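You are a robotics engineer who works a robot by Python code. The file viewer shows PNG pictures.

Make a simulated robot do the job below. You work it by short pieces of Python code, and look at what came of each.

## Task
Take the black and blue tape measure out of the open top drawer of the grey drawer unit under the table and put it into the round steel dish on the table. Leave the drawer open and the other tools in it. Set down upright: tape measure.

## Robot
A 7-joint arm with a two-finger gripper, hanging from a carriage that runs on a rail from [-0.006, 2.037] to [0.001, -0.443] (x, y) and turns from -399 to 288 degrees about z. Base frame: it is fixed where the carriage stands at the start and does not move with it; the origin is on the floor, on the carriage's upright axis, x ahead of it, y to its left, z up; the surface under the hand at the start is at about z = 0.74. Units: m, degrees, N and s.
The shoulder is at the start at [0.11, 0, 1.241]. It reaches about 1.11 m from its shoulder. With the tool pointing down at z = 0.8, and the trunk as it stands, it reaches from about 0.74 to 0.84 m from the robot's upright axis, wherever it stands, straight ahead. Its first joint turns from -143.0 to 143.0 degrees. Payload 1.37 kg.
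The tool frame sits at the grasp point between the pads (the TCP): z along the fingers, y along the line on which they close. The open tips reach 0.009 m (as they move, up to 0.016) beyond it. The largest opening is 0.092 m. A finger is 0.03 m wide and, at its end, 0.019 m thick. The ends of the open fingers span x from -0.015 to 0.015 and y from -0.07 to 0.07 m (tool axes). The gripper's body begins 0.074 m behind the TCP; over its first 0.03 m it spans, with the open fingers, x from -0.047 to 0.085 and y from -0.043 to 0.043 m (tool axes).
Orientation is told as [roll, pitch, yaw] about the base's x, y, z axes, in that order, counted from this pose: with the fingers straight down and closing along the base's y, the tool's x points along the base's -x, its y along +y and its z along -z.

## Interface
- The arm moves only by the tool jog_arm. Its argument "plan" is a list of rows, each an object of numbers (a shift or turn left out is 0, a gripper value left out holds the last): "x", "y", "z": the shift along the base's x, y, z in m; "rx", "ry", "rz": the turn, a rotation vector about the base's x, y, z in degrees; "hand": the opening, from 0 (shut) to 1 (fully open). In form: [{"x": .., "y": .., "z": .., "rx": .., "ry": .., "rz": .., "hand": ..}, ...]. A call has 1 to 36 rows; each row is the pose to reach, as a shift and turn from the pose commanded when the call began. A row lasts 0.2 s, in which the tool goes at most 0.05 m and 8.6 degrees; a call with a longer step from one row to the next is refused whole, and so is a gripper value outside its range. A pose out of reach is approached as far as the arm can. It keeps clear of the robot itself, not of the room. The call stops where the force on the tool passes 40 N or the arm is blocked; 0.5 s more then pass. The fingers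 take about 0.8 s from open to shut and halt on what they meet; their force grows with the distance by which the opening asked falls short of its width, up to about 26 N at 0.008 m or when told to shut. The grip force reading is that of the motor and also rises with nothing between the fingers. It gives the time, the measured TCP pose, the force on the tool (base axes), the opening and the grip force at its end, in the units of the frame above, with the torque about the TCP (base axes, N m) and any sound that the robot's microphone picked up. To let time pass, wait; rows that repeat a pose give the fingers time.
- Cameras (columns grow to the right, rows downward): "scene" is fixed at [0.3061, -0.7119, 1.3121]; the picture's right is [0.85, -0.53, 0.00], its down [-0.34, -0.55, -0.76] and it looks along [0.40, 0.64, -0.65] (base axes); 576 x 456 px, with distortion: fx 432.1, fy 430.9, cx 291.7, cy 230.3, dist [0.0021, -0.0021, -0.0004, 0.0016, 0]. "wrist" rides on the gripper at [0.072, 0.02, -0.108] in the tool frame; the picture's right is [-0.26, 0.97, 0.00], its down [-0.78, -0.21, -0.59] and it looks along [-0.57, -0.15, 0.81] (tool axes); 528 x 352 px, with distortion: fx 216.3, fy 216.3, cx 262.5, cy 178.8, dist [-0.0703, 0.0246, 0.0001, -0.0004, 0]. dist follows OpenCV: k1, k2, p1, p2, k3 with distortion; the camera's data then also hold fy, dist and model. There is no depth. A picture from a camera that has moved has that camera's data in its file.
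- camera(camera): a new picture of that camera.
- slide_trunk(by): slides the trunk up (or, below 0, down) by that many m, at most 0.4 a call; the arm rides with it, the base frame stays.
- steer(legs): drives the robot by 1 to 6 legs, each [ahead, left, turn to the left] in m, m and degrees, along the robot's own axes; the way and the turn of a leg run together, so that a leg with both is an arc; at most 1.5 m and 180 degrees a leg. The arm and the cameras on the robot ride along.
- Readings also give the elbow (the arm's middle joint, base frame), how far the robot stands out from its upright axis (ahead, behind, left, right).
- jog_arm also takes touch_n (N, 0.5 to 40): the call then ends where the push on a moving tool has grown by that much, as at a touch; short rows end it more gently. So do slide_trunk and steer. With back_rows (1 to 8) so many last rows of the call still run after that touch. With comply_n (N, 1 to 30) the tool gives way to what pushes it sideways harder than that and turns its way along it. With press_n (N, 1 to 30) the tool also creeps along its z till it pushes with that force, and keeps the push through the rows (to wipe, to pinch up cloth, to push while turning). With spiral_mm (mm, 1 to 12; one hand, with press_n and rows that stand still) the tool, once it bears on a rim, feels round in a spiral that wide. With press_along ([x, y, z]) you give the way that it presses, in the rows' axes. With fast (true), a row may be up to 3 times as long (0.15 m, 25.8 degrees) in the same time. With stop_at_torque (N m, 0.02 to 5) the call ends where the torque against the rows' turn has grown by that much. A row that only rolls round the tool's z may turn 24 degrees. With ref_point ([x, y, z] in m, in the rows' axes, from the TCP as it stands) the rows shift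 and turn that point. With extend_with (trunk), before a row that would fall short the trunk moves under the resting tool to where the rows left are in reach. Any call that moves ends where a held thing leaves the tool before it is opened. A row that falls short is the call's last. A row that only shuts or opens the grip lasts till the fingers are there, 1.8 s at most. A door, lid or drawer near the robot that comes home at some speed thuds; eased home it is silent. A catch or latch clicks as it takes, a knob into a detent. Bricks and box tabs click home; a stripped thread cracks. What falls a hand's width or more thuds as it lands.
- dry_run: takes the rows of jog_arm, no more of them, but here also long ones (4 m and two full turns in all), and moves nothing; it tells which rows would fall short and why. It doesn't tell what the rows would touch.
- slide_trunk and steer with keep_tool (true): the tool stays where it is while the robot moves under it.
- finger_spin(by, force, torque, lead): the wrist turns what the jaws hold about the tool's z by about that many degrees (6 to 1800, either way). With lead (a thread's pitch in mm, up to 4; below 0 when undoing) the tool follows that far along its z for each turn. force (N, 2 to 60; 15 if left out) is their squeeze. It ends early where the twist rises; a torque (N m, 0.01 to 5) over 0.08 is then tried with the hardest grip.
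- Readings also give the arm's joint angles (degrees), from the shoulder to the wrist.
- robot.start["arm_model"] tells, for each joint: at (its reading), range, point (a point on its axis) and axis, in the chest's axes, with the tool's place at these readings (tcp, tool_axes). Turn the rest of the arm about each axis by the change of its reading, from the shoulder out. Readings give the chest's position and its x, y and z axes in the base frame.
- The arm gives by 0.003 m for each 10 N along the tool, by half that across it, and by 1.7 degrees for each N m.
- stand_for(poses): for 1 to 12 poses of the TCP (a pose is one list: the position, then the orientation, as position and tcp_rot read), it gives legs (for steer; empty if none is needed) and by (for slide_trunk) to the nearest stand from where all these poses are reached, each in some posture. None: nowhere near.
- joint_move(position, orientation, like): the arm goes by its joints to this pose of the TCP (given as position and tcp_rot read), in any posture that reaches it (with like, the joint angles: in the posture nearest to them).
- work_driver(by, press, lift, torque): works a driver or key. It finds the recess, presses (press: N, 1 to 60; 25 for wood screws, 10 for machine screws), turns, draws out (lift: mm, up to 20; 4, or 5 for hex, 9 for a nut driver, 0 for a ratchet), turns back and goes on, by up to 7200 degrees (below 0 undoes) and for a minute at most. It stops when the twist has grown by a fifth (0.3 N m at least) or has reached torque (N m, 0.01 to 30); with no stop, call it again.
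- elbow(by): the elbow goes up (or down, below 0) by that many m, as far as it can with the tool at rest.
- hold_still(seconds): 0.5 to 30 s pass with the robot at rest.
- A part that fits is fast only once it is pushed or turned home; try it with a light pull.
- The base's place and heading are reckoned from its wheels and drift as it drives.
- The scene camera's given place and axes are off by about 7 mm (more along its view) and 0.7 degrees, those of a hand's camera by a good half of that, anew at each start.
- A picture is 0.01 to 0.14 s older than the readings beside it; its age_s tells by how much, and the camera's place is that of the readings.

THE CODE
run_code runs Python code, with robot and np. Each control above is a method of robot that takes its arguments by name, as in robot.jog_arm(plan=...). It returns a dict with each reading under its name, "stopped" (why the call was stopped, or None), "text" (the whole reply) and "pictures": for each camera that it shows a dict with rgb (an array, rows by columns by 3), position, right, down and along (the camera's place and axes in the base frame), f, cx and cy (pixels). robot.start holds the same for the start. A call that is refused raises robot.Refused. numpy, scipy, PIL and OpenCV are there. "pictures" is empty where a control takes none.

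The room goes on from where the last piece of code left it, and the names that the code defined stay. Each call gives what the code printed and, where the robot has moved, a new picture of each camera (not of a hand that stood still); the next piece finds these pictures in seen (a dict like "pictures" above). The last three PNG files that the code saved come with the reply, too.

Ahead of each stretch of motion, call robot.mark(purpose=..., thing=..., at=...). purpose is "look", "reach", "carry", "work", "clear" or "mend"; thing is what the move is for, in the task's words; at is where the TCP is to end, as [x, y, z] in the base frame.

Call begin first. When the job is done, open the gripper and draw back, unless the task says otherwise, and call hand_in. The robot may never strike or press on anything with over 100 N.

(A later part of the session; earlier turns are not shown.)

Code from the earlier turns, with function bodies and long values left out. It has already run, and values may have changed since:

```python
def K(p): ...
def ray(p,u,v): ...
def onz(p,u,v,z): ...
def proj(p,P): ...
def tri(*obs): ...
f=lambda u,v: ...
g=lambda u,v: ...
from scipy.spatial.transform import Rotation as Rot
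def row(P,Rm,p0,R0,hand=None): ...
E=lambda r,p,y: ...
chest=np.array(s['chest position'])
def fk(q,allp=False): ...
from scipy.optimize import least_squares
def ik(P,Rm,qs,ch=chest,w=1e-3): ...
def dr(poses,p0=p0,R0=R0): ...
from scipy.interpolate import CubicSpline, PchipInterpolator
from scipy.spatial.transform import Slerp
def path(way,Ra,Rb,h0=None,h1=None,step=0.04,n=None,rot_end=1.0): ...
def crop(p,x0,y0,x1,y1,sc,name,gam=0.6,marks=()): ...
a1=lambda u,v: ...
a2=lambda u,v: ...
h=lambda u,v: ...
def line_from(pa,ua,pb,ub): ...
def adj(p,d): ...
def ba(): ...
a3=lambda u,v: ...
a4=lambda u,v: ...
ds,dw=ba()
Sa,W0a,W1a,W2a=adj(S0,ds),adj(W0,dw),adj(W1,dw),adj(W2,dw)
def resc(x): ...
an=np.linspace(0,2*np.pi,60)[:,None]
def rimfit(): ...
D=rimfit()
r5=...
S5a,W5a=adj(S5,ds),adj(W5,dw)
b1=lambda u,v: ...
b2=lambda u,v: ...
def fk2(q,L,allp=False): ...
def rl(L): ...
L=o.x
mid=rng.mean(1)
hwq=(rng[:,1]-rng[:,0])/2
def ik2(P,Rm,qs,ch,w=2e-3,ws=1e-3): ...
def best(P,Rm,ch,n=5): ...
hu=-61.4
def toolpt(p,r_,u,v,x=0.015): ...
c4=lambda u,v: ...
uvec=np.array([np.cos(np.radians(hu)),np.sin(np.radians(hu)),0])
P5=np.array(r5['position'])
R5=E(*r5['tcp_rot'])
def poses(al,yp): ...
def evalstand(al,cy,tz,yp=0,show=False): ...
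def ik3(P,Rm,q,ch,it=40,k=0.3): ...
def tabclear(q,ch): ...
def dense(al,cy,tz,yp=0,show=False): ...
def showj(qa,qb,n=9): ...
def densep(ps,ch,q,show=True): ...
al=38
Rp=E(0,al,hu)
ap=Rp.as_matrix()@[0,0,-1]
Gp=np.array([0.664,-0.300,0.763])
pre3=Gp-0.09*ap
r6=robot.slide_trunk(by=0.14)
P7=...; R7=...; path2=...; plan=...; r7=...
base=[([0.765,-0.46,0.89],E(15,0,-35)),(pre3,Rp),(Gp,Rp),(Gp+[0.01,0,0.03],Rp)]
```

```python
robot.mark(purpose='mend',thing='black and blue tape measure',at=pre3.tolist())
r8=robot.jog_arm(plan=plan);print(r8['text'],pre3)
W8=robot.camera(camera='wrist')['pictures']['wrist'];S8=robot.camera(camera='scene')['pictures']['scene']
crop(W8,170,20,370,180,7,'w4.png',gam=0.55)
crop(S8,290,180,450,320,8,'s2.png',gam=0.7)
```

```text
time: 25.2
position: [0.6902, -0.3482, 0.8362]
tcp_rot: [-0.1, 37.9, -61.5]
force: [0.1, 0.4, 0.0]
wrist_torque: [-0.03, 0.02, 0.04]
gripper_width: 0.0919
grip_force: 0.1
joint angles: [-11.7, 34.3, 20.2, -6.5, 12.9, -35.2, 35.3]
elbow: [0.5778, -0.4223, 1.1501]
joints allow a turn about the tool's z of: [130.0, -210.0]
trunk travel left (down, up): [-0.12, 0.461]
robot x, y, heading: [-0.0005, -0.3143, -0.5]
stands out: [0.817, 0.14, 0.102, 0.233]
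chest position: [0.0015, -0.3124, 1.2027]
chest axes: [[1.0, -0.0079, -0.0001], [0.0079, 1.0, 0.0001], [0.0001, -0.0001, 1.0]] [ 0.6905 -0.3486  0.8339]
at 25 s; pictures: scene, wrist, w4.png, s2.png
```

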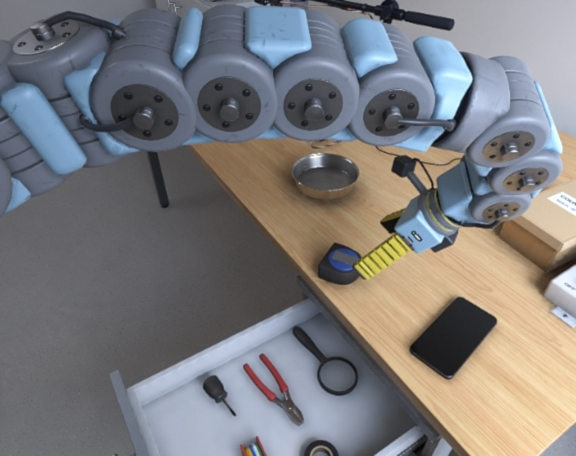

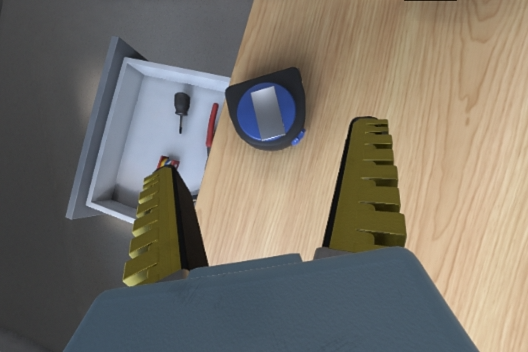

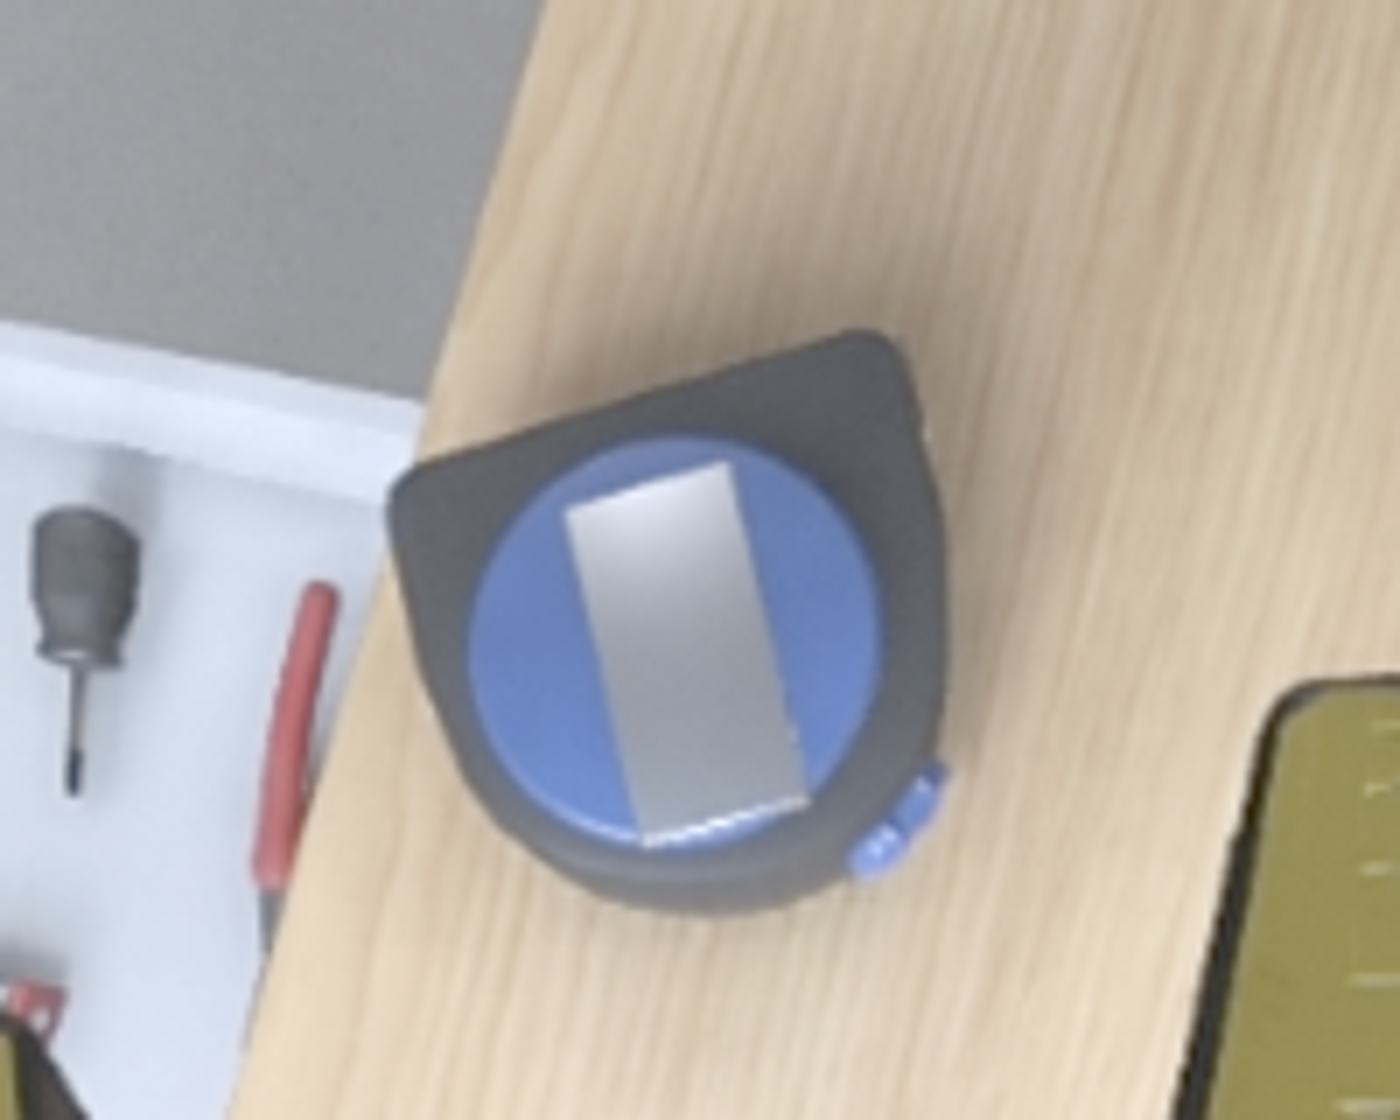

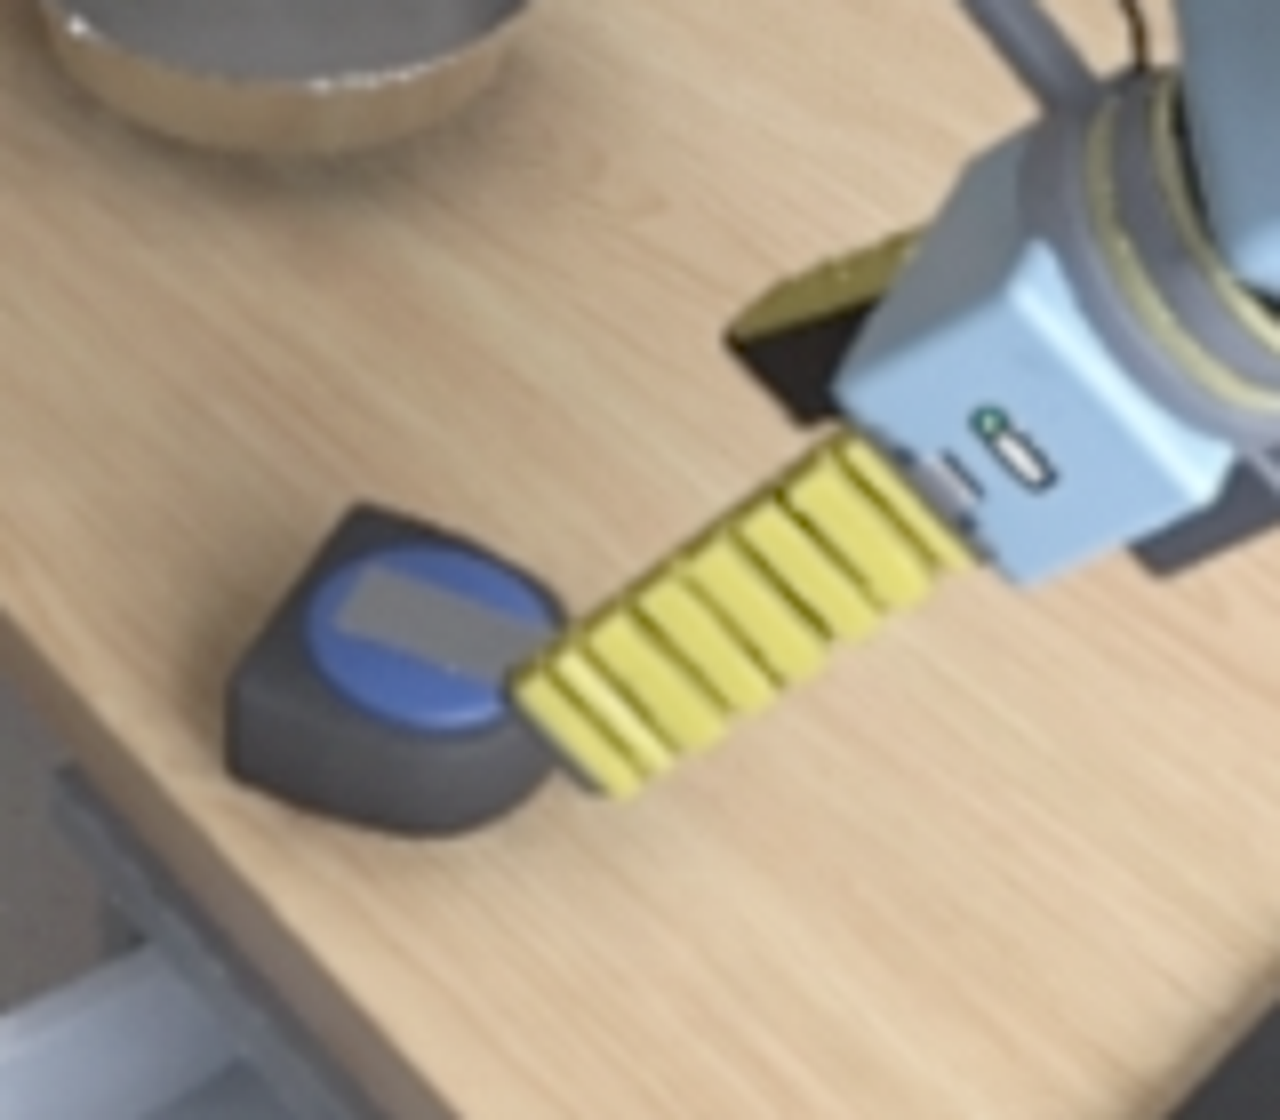

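```python
W8a=adj(W8,dw)
d8=lambda u,v:((u+.5)/7-.5+170,(v+.5)/7-.5+20)
print('clip',tri((S5a,*b1(822,440)),(W5a,*b2(542,283)),(W8a,*d8(808,800))),tri((S5a,*b1(738,543)),(W5a,*b2(250,117)),(W8a,*d8(644,846))))
print(tri((S5a,*b1(487,312)),(W8a,*d8(728,461))),tri((S5a,*b1(405,415)),(W8a,*d8(565,512))))
lv=np.array([-uvec[1],uvec[0],0])
loc=lambda P:np.array([(P-Gp)@lv,(P-Gp)@uvec])
for nm,u,z in[('base-',(420,461),.769),('base+',(850,331),.769),('rear low',(386,510),.769),('rear mid',(425,680),.769),('rear up',(470,783),.769),('front low',(906,370),.769),('front mid',(945,530),.769),('front up',(948,680),.769),('top',(745,885),.769),('btn',(948,772),.76),('btn',(868,880),.76),('disc',(674,643),.773)]:
    print(nm,loc(onz(W8a,*d8(*u),z)),loc(onz(W8,*d8(*u),z)))
A=onz(W8a,*d8(850,331),.769);B=onz(W8a,*d8(420,461),.769);print('heading',np.degrees(np.arctan2(*(A-B)[[1,0]])))
print('table edge',line_from(W8a,[d8(546,0),d8(228,1119)],W1a,[a2(62,663),a2(1399,462)]),line_from(W8a,[d8(546,0),d8(228,1119)],Sa,[g(303,0),g(1138,890)]))
```

```text
clip (array([ 0.6887, -0.3131,  0.7752]), [0.002557125487382249, 0.0013717232632855703, 0.00268236189820796]) (array([ 0.6696, -0.3231,  0.7762]), [0.0013503870515249405, 0.0010725305882820777, 0.0015082387791019026])
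(array([ 0.6669, -0.276 ,  0.7776]), [0.003060521897787393, 0.0030605218977873398]) (array([ 0.6481, -0.286 ,  0.778 ]), [0.0022951812121569663, 0.002295181212157055])
base- [-0.0262 -0.0393] [-0.0255 -0.0405]
base+ [ 0.0334 -0.0396] [ 0.035  -0.0412]
rear low [-0.0323 -0.034 ] [-0.0316 -0.0351]
rear mid [-0.0318 -0.0095] [-0.0309 -0.0102]
rear up [-0.0287  0.0058] [-0.0277  0.0053]
front low [ 0.0391 -0.0324] [ 0.0408 -0.0339]
front mid [ 0.039  -0.0104] [ 0.0409 -0.0116]
front up [0.035  0.0087] [0.0369 0.0078]
top [0.0041 0.0281] [0.0056 0.0277]
btn [0.0331 0.0182] [0.035  0.0175]
btn [0.0196 0.0297] [0.0214 0.0293]
disc [ 0.0023 -0.0038] [ 0.0036 -0.0047]
heading 28.926324764963386
table edge [array([ 0.6076, -0.55  ,  0.7382]), array([ 0.6077, -0.45  ,  0.7387]), array([ 0.6077, -0.3   ,  0.7394])] [array([ 0.6111, -0.55  ,  0.7459]), array([ 0.6101, -0.45  ,  0.7441]), array([ 0.6086, -0.3   ,  0.7413])]
at 25 s; pictures: none, as the robot has not moved
```

```python
G2=Gp+0.004*lv-0.009*uvec;G2[2]=0.761
plan=path([pre3,G2],Rp,Rp,n=9)
d=robot.dry_run(plan=plan)['text'];print(d,G2)
if d.startswith('every'):
    robot.mark(purpose='mend',thing='black and blue tape measure',at=G2.tolist())
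    r9=robot.jog_arm(plan=plan);print(r9['text'])
    W9=robot.camera(camera='wrist')['pictures']['wrist'];S9=robot.camera(camera='scene')['pictures']['scene']
    crop(W9,100,40,440,300,4,'w4.png',gam=0.6)
    crop(S9,290,200,430,320,9,'s2.png',gam=0.7)
```

```text
every row is in reach [ 0.6632 -0.2902  0.761 ]
time: 27.3
position: [0.6634, -0.2898, 0.7604]
tcp_rot: [-0.1, 37.9, -61.5]
force: [0.7, 0.3, -0.3]
wrist_torque: [0.02, 0.03, -0.01]
gripper_width: 0.0919
grip_force: 0.1
joint angles: [-19.3, 33.8, 23.3, -9.7, 13.3, -30.2, 33.1]
elbow: [0.5766, -0.3819, 1.1177]
joints allow a turn about the tool's z of: [130.0, -200.0]
trunk travel left (down, up): [-0.12, 0.461]
robot x, y, heading: [-0.0005, -0.3143, -0.5]
stands out: [0.79, 0.14, 0.128, 0.177]
chest position: [0.0017, -0.3125, 1.2032]
chest axes: [[1.0, -0.0079, 0.0], [0.0079, 1.0, -0.0001], [0.0, 0.0001, 1.0]]
at 27 s; pictures: scene, wrist, w4.png, s2.png
```

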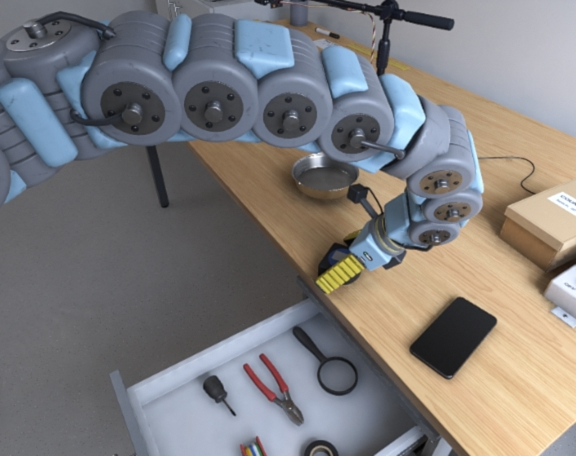

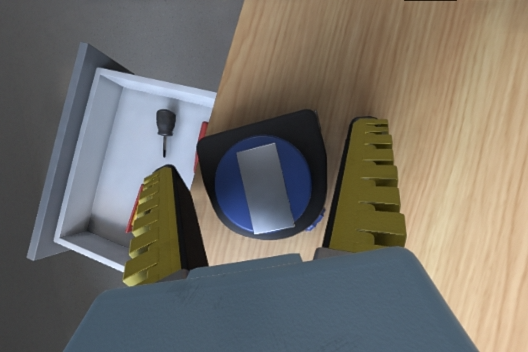

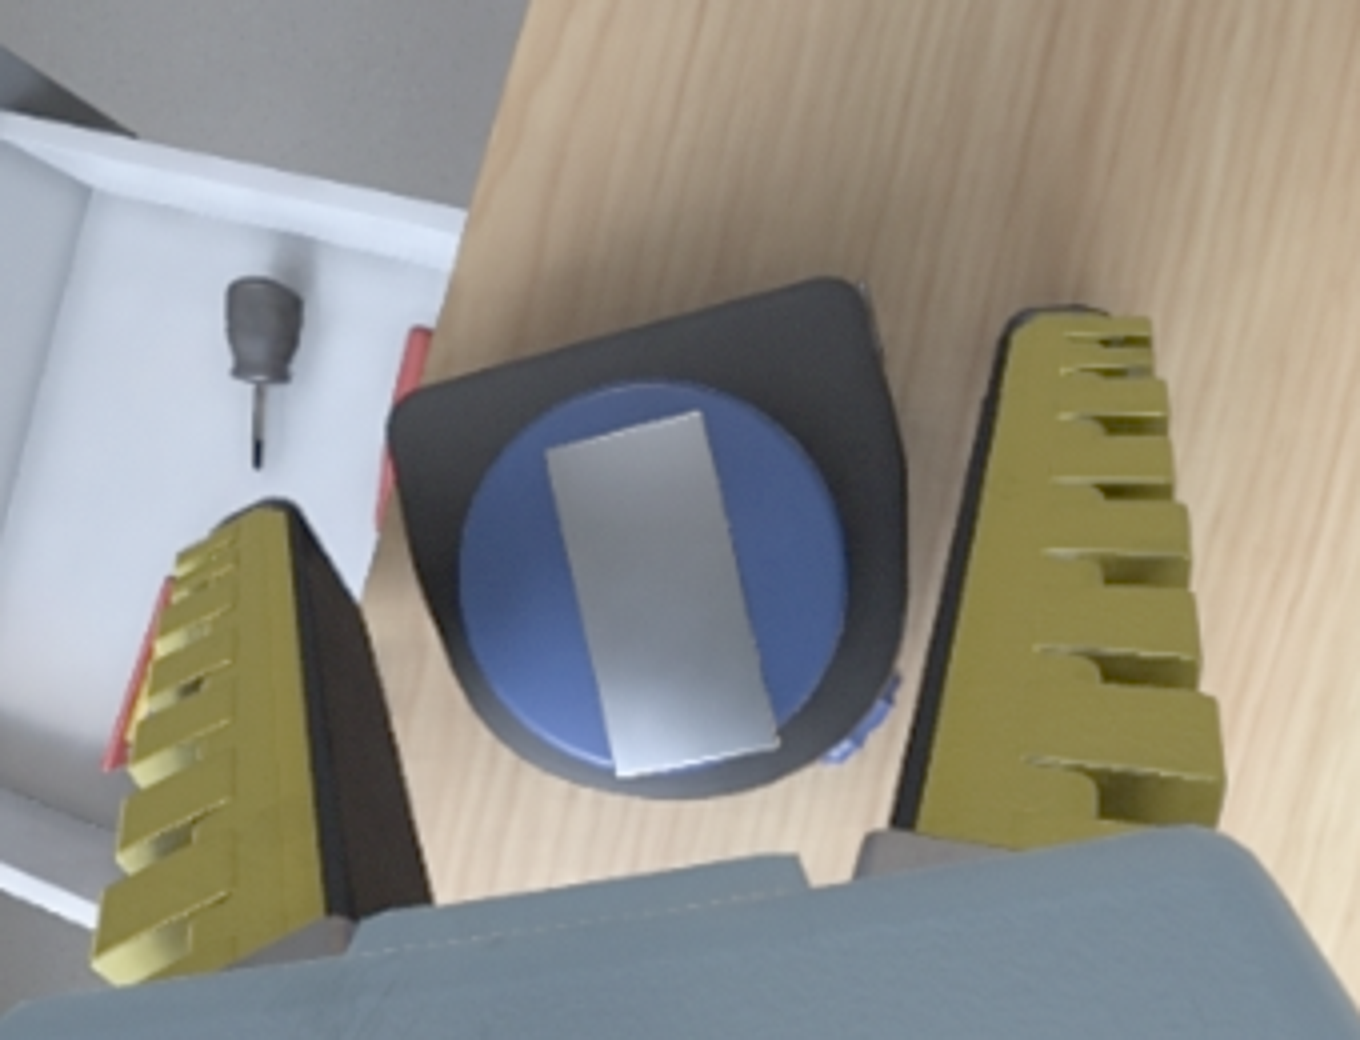

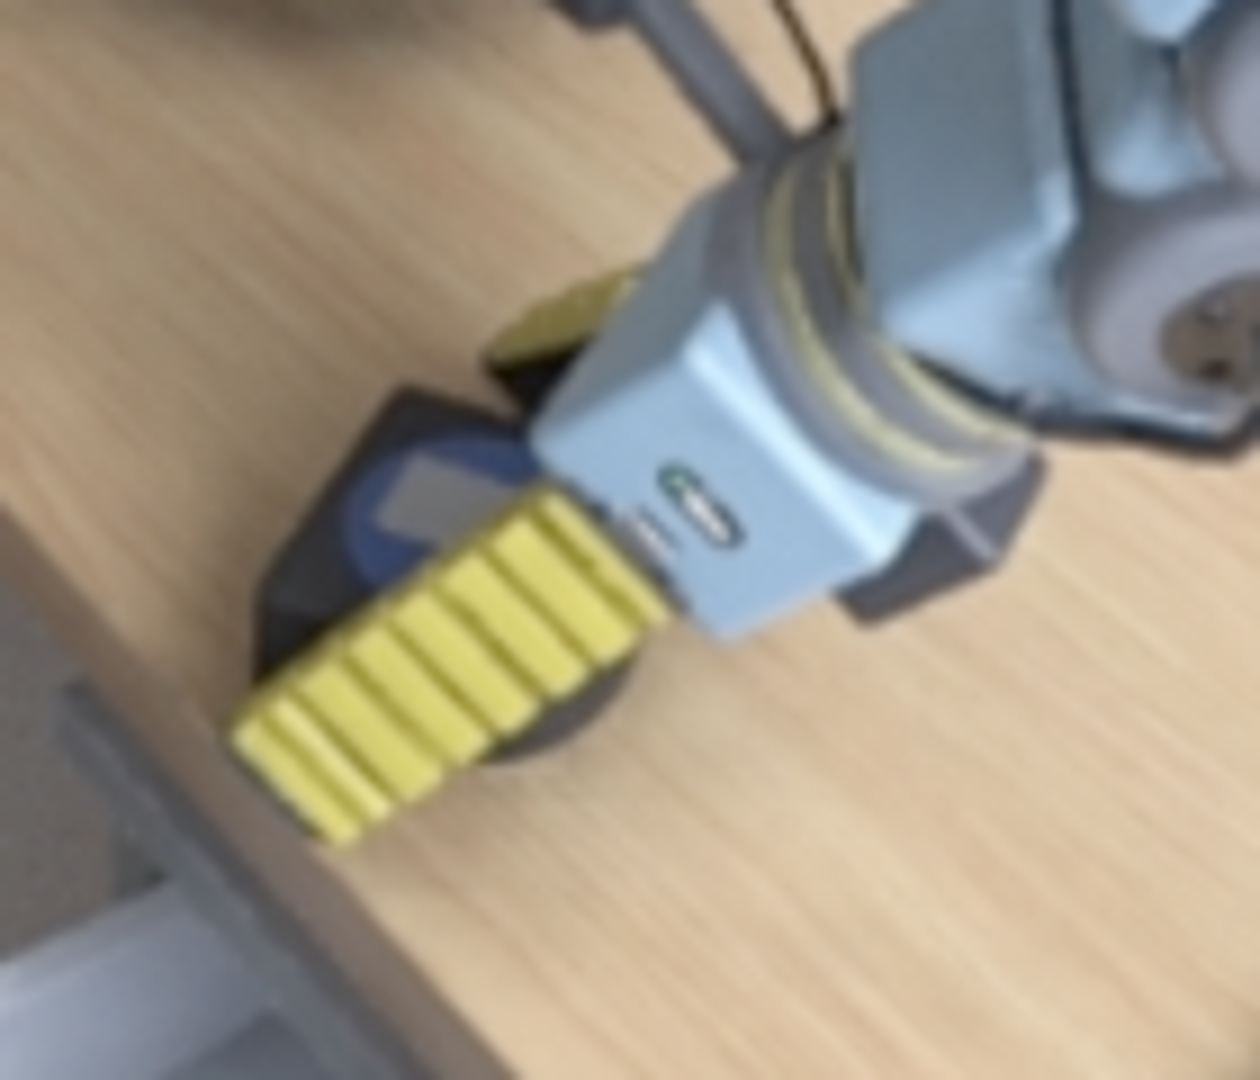

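```python
robot.mark(purpose='mend',thing='black and blue tape measure',at=G2.tolist())
r10=robot.jog_arm(plan=[{'hand':0.82},{'hand':0}]);print(r10['text'])
W10=robot.camera(camera='wrist')['pictures']['wrist'];S10=robot.camera(camera='scene')['pictures']['scene']
crop(W10,100,40,440,300,4,'w4.png',gam=0.6)
crop(S10,290,200,430,320,9,'s2.png',gam=0.7)
```

```text
time: 28.7
position: [0.6622, -0.2889, 0.7606]
tcp_rot: [0.0, 38.0, -61.5]
force: [0.2, 0.4, 0.7]
mean force: [-0.2, 0.5, 0.41]
wrist_torque: [-0.04, -0.04, 0.03]
gripper_width: 0.0727
grip_force: 23.3
joint angles: [-19.3, 33.8, 23.2, -9.6, 13.4, -30.3, 33.1]
elbow: [0.5762, -0.3822, 1.1148]
joints allow a turn about the tool's z of: [130.0, -200.0]
trunk travel left (down, up): [-0.12, 0.461]
robot x, y, heading: [-0.0005, -0.3143, -0.4]
stands out: [0.79, 0.14, 0.128, 0.177]
chest position: [0.0016, -0.3124, 1.2032]
chest axes: [[1.0, -0.0078, -0.0001], [0.0078, 1.0, 0.0001], [0.0001, -0.0001, 1.0]]
at 29 s; pictures: scene, wrist, w4.png, s2.png
```

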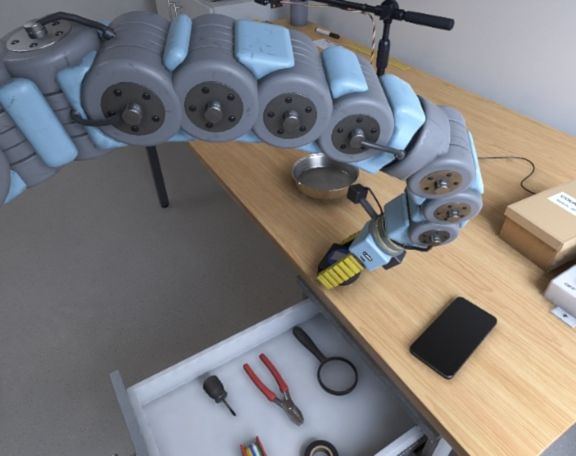

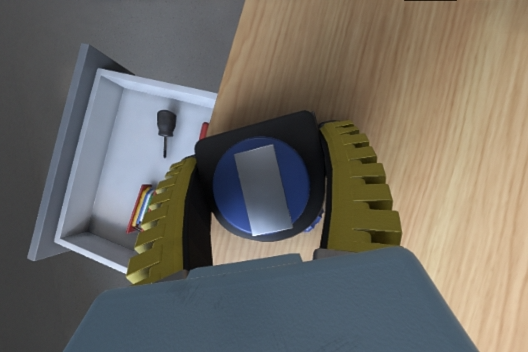

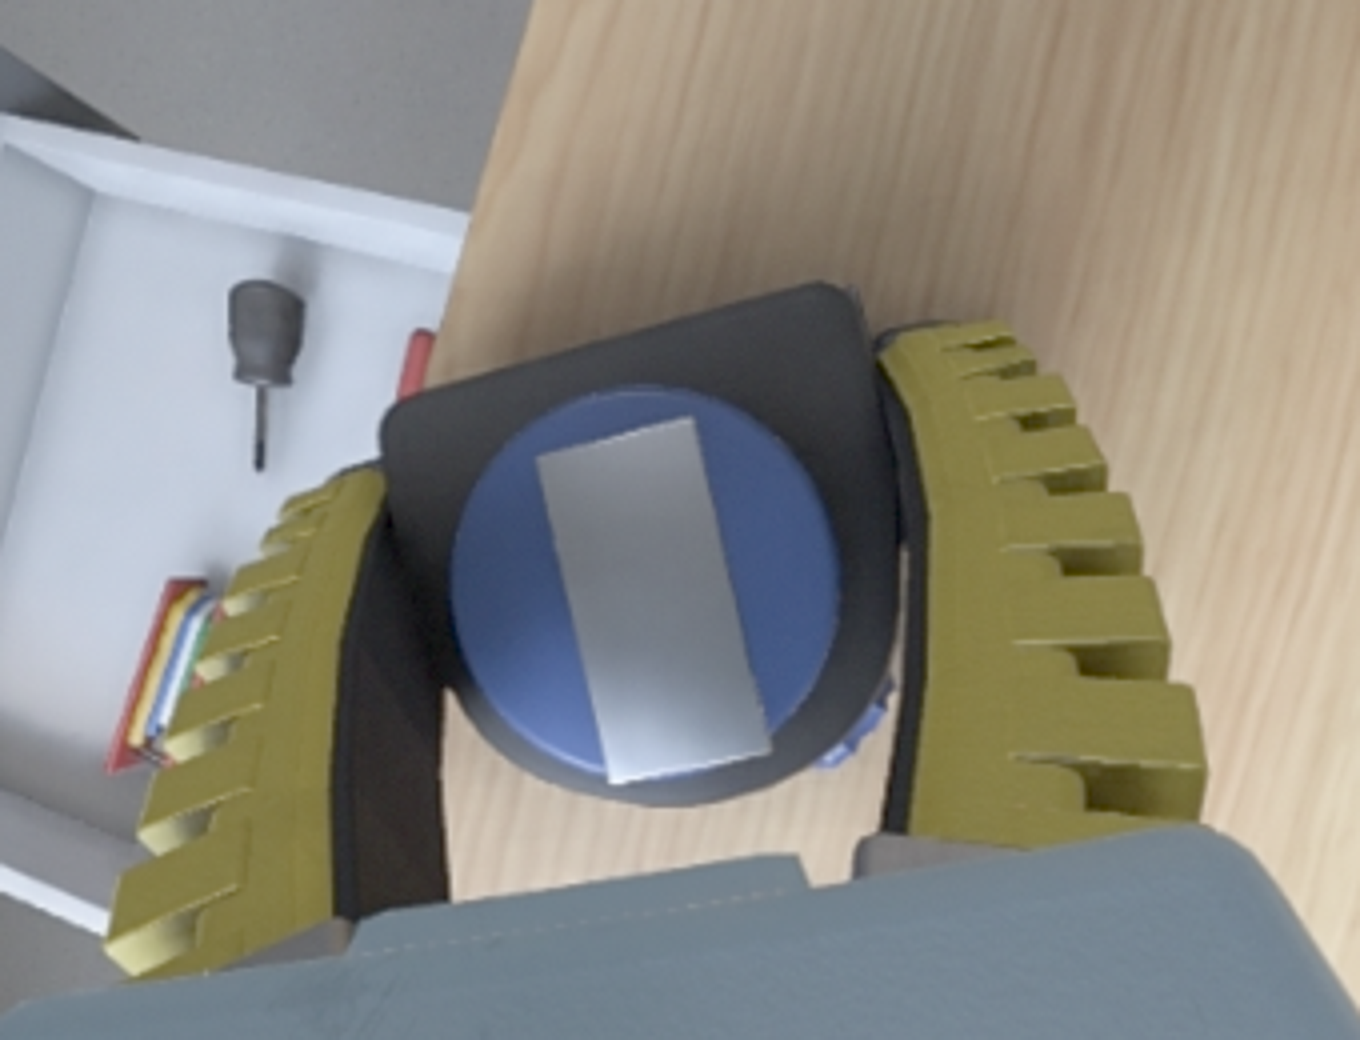

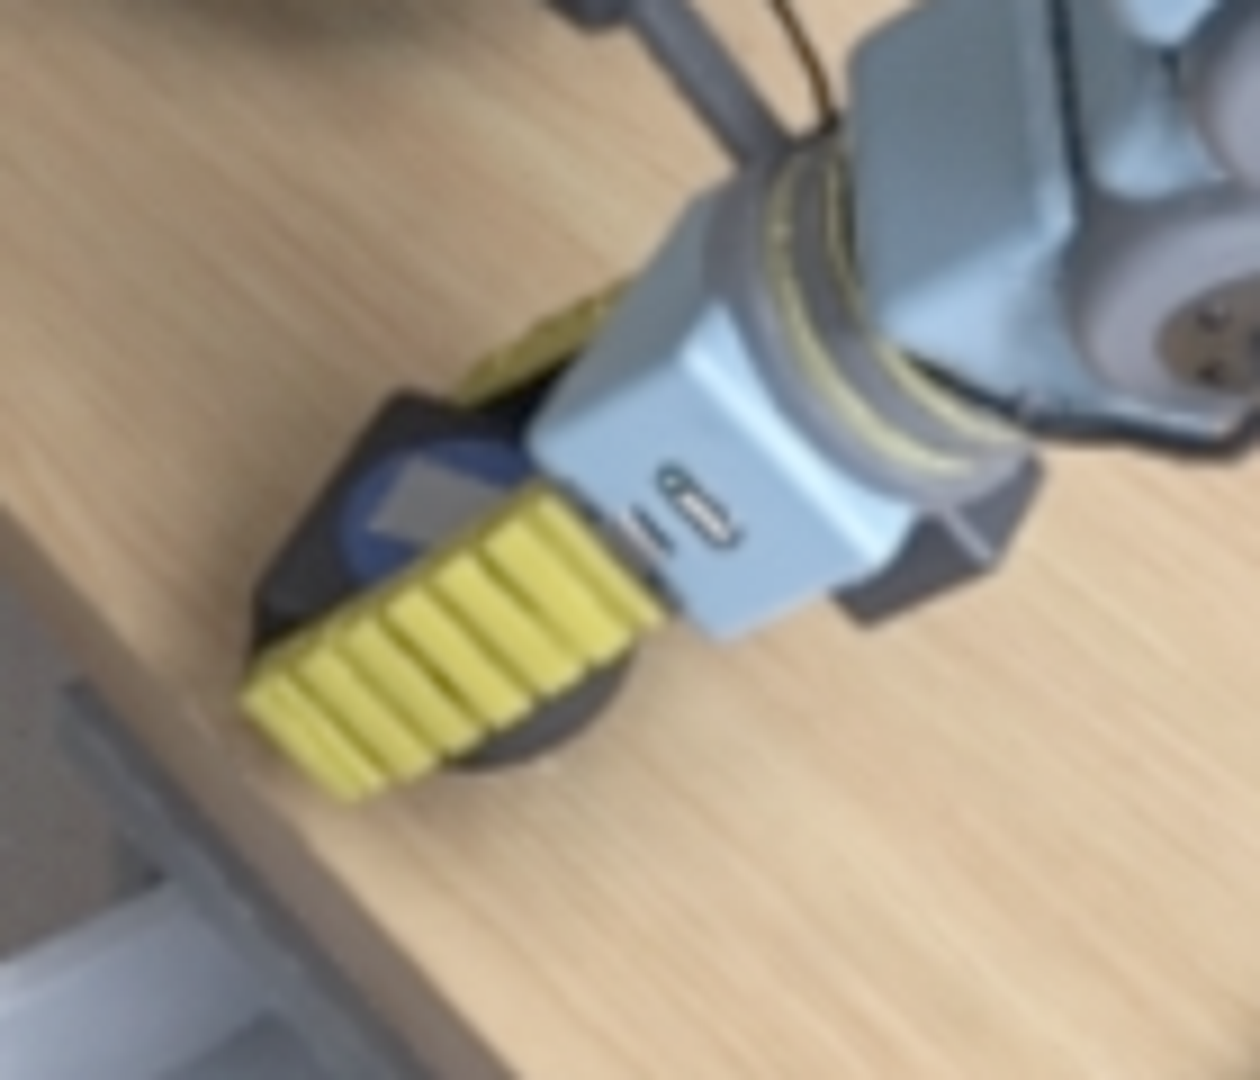

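```python
yp=-35;Rd=E(0,al-90,yp);M=np.array([0.745,-0.225,0.805]);RM=E(0,5,-56);H=np.array([0.793,-0.062,0.832])
plan=path2([G2,G2+[0.012,0.006,0.027],M],[Rp,E(0,35,hu),RM],[0,.35,1],11)
d=robot.dry_run(plan=plan+[row([0.785,-0.15,0.835],E(0,-25,-47),G2,Rp),row(H,Rd,G2,Rp),row(H-[0,0,0.065],Rd,G2,Rp)])['text'];print(d)
if d.startswith('every'):
    robot.mark(purpose='carry',thing='black and blue tape measure',at=[0.793,-0.062,0.774])
    r11=robot.jog_arm(plan=plan);print(r11['text'])
    W11=robot.camera(camera='wrist')['pictures']['wrist'];S11=robot.camera(camera='scene')['pictures']['scene']
    crop(W11,100,40,440,300,4,'w4.png',gam=0.6)
```

```text
every row is in reach
time: 31.3
position: [0.7446, -0.2252, 0.8077]
tcp_rot: [0.0, 5.2, -56.2]
force: [-0.1, -0.7, -2.8]
wrist_torque: [0.01, 0.01, 0.0]
gripper_width: 0.0727
grip_force: 23.5
joint angles: [-53.4, 31.5, 31.8, -1.1, -0.3, -30.5, 45.8]
elbow: [0.5411, -0.2087, 1.1248]
joints allow a turn about the tool's z of: [120.0, -230.0]
trunk travel left (down, up): [-0.12, 0.461]
robot x, y, heading: [-0.0006, -0.3143, -0.4]
stands out: [0.814, 0.14, 0.228, 0.125]
chest position: [0.001, -0.3139, 1.2006]
chest axes: [[1.0, -0.0078, -0.0002], [0.0078, 1.0, 0.0001], [0.0002, -0.0001, 1.0]]
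at 31 s; pictures: scene, wrist, w4.png
```

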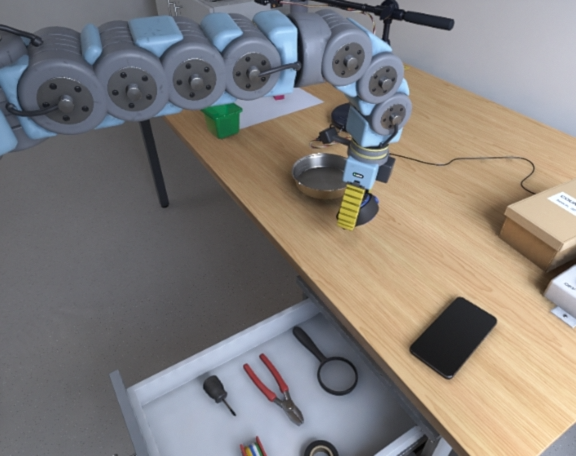

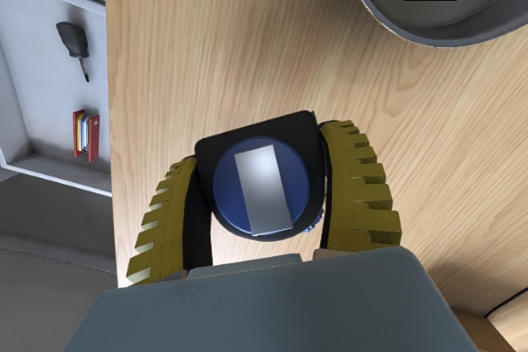

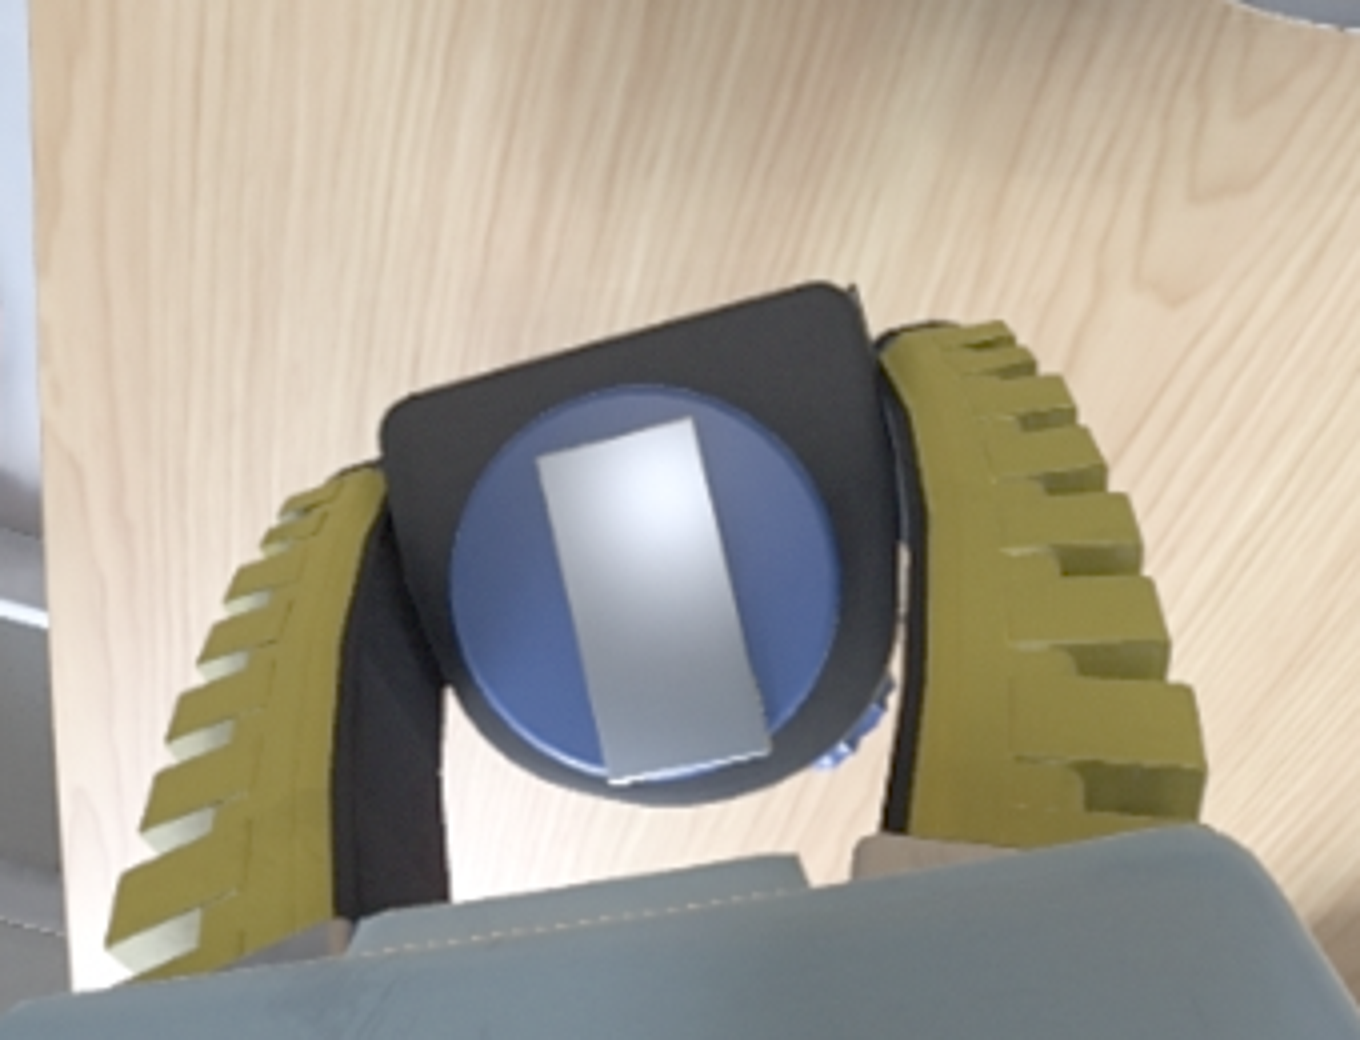

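```python
plan=path2([M,[0.785,-0.155,0.835],H],[RM,E(0,-22,-47),Rd],[0,.47,1],15)
d=robot.dry_run(plan=plan+[row(H-[0,0,0.065],Rd,M,RM)])['text'];print(d)
if d.startswith('every'):
    robot.mark(purpose='carry',thing='black and blue tape measure',at=[0.793,-0.062,0.774])
    r12=robot.jog_arm(plan=plan);print(r12['text'])
    W12=robot.camera(camera='wrist')['pictures']['wrist'];S12=robot.camera(camera='scene')['pictures']['scene']
    W12a=adj(W12,dw);S12a=adj(S12,ds)
    circ=lambda c,r_:np.array(c)+r_*np.c_[np.cos(an),np.sin(an),0*an]
    crop(W12a,0,0,528,300,2.7,'w4.png',gam=0.7,marks=[(circ(D[:3],D[3]),(255,0,0)),(circ([D[0],D[1],0.742],0.06),(0,255,0))])
    crop(S12a,240,90,390,220,8,'s2.png',gam=0.7)
```

```text
every row is in reach
time: 34.7
position: [0.7927, -0.0632, 0.8325]
tcp_rot: [-0.1, -51.9, -35.1]
force: [0.8, -0.6, -2.9]
wrist_torque: [0.0, -0.02, 0.01]
gripper_width: 0.0727
grip_force: 22.5
joint angles: [-73.6, 18.3, 25.0, 10.1, -21.4, -28.2, 67.3]
elbow: [0.4293, -0.0514, 0.9653]
joints allow a turn about the tool's z of: [110.0, -290.0]
trunk travel left (down, up): [-0.12, 0.461]
robot x, y, heading: [-0.0005, -0.3143, -0.5]
stands out: [0.835, 0.14, 0.429, 0.125]
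chest position: [0.0009, -0.3143, 1.2006]
chest axes: [[1.0, -0.0079, -0.0003], [0.0079, 1.0, -0.0002], [0.0003, 0.0002, 1.0]]
at 35 s; pictures: scene, wrist, w4.png, s2.png
```

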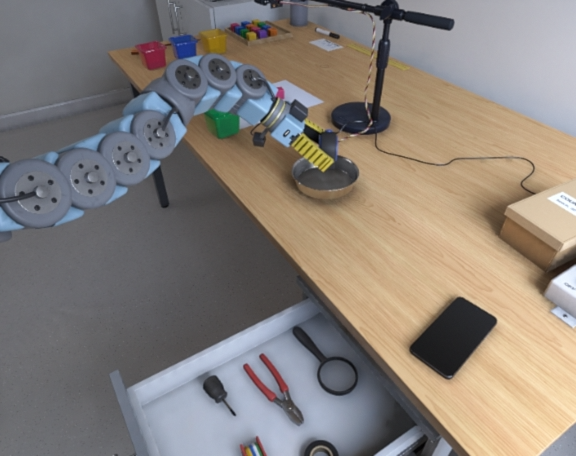

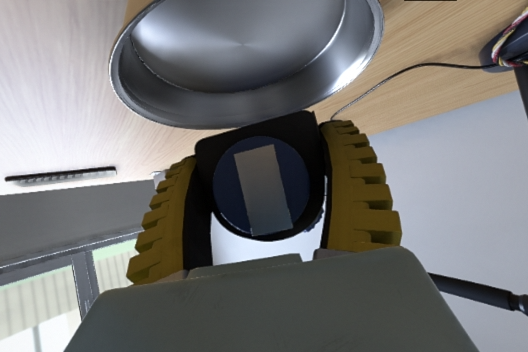

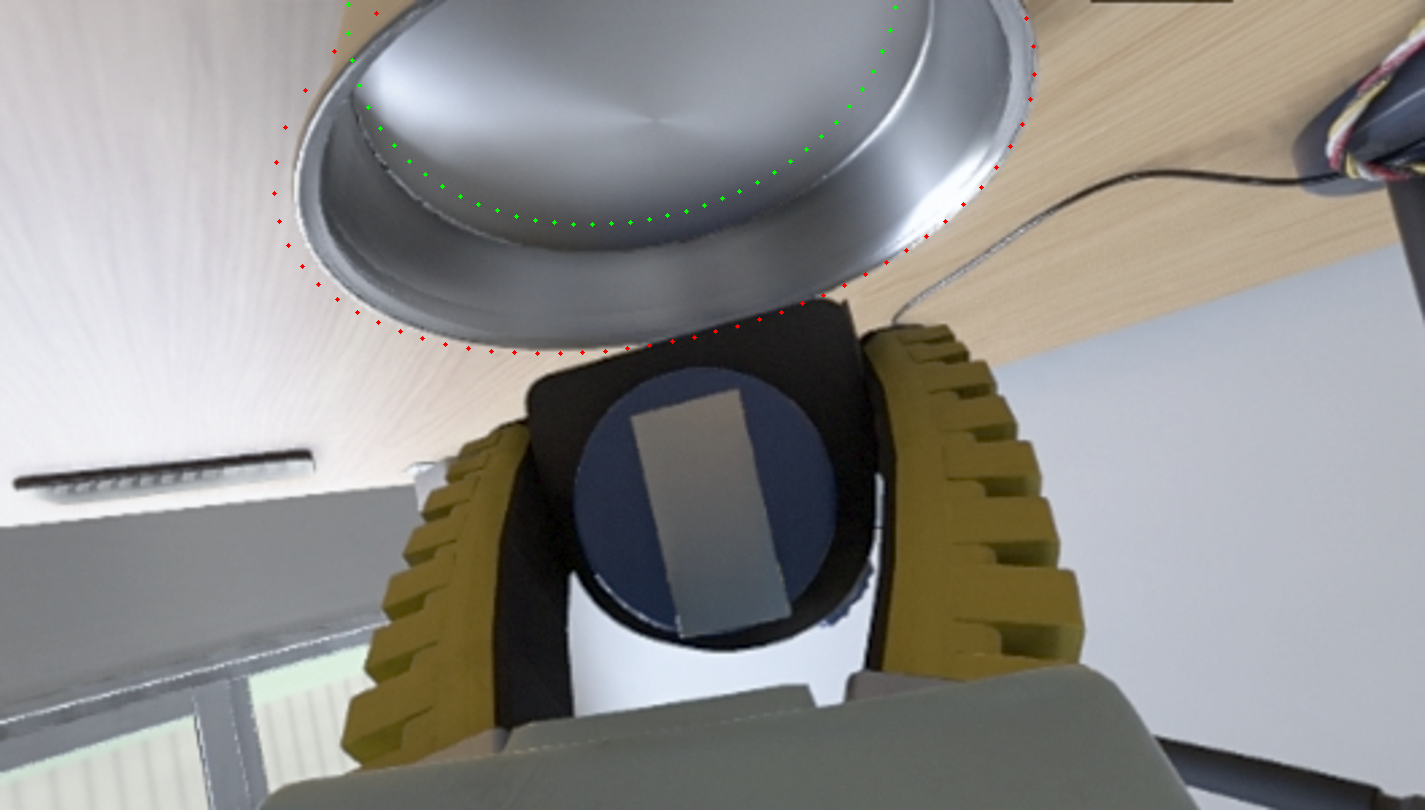

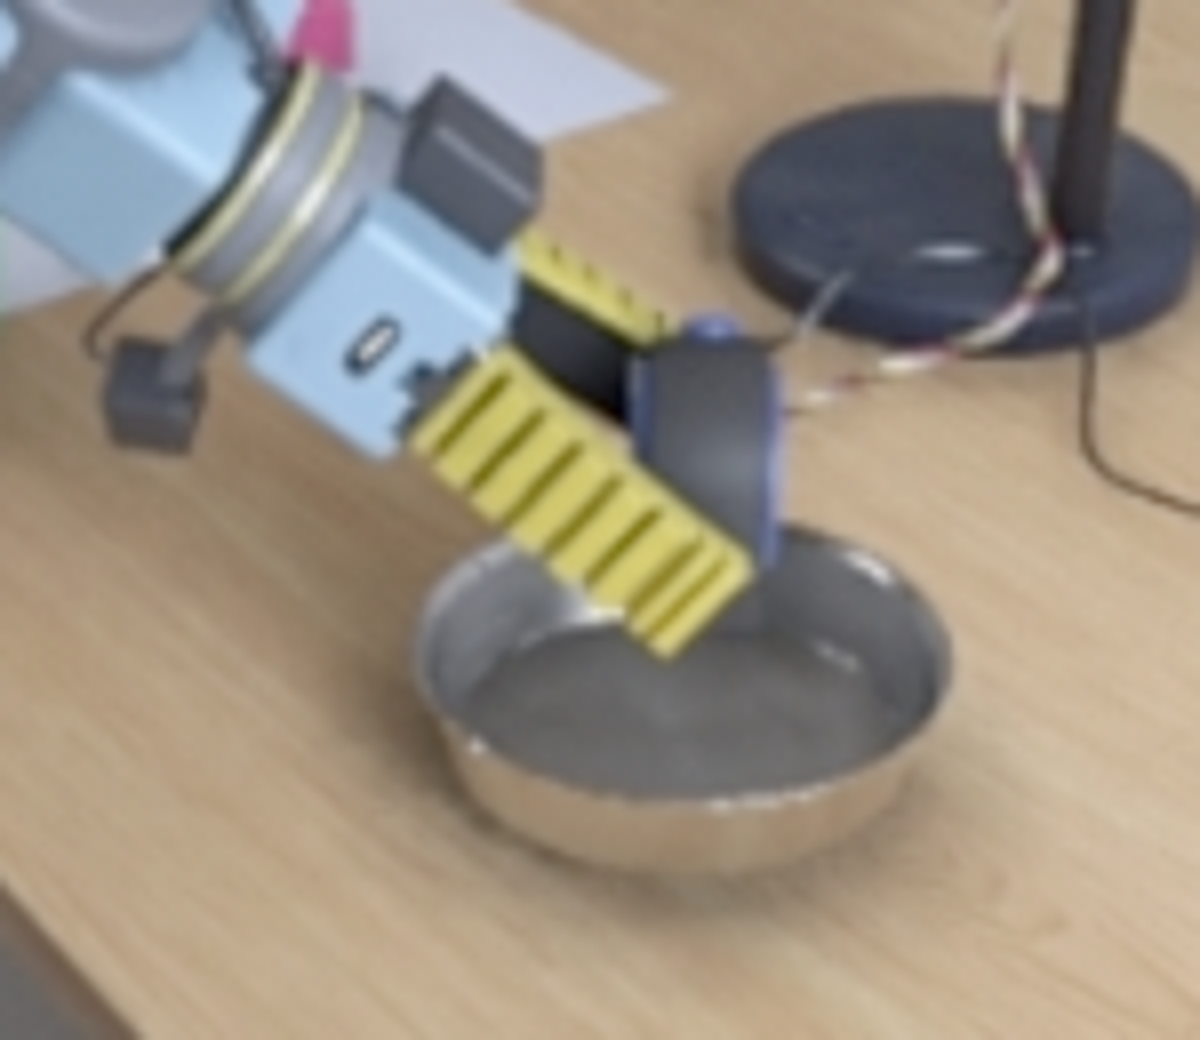

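```python
print('floor centre',tri((W12a,*a4(654,121)),(W0a,*f(699,196))))
pw=[a4(*u) for u in[(293,190),(322,100),(400,15),(330,275),(440,335),(560,349),(880,262),(985,180),(1034,60)]]
def rr(x): return [np.linalg.norm(onz(W12a,*u,x[2])[:2]-x[:2])-0.0748 for u in pw]
o=least_squares(rr,D[:3]);print(o.x,o.fun)
for z in(0.742,0.746):print(onz(W12a,*a4(654,121),z))
fw=np.array([np.cos(np.radians(yp)),np.sin(np.radians(yp)),0])
```

```text
floor centre (array([ 0.7961, -0.0624,  0.7496]), [0.0008793679650697129, 0.000879367965069484])
[ 0.7971 -0.0622  0.7787] [ 0.0001 -0.0002 -0.0002 -0.0001 -0.      0.0003 -0.0007  0.0005  0.0002]
[ 0.8048 -0.069   0.742 ]
[ 0.8006 -0.0653  0.746 ]
at 35 s; pictures: none, as the robot has not moved
```

```python
F=np.array([0.802,-0.0654,0.768])
zs=[0.828,0.820,0.811,0.802,0.794,0.788,0.784,0.781,0.779,0.777,0.775,0.773,0.771,0.769,0.767]
plan=[row(np.r_[H[:2]+(F[:2]-H[:2])*min(1,(i+1)/4),z],Rd,H,Rd) for i,z in enumerate(zs)]
robot.mark(purpose='carry',thing='black and blue tape measure',at=[0.802,-0.0654,0.776])
r13=robot.jog_arm(plan=plan,touch_n=3);print(r13['text'])
W13=robot.camera(camera='wrist')['pictures']['wrist'];S13=robot.camera(camera='scene')['pictures']['scene']
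crop(W13,100,40,440,300,4,'w4.png',gam=0.6)
crop(S13,240,90,390,220,8,'s2.png',gam=0.7)
```

```text
time: 38.1
position: [0.8007, -0.0653, 0.7802]
tcp_rot: [-0.3, -51.8, -35.1]
force: [0.4, -0.2, -3.2]
wrist_torque: [0.0, 0.01, -0.01]
gripper_width: 0.0727
grip_force: 22.9
joint angles: [-70.8, 19.1, 22.1, 7.0, -26.8, -24.8, 73.2]
elbow: [0.4327, -0.0444, 0.9535]
joints allow a turn about the tool's z of: [100.0, -290.0]
trunk travel left (down, up): [-0.12, 0.461]
robot x, y, heading: [-0.0005, -0.3143, -0.5]
stands out: [0.843, 0.14, 0.427, 0.125]
chest position: [0.0007, -0.3129, 1.2028]
chest axes: [[1.0, -0.0079, -0.0002], [0.0079, 1.0, -0.0001], [0.0002, 0.0001, 1.0]]
stopped in row 11: the force on the tool changed by as much as was asked; the commanded pose now lies on the row's line, as far along as the tool got
at 38 s; pictures: scene, wrist, w4.png, s2.png
```

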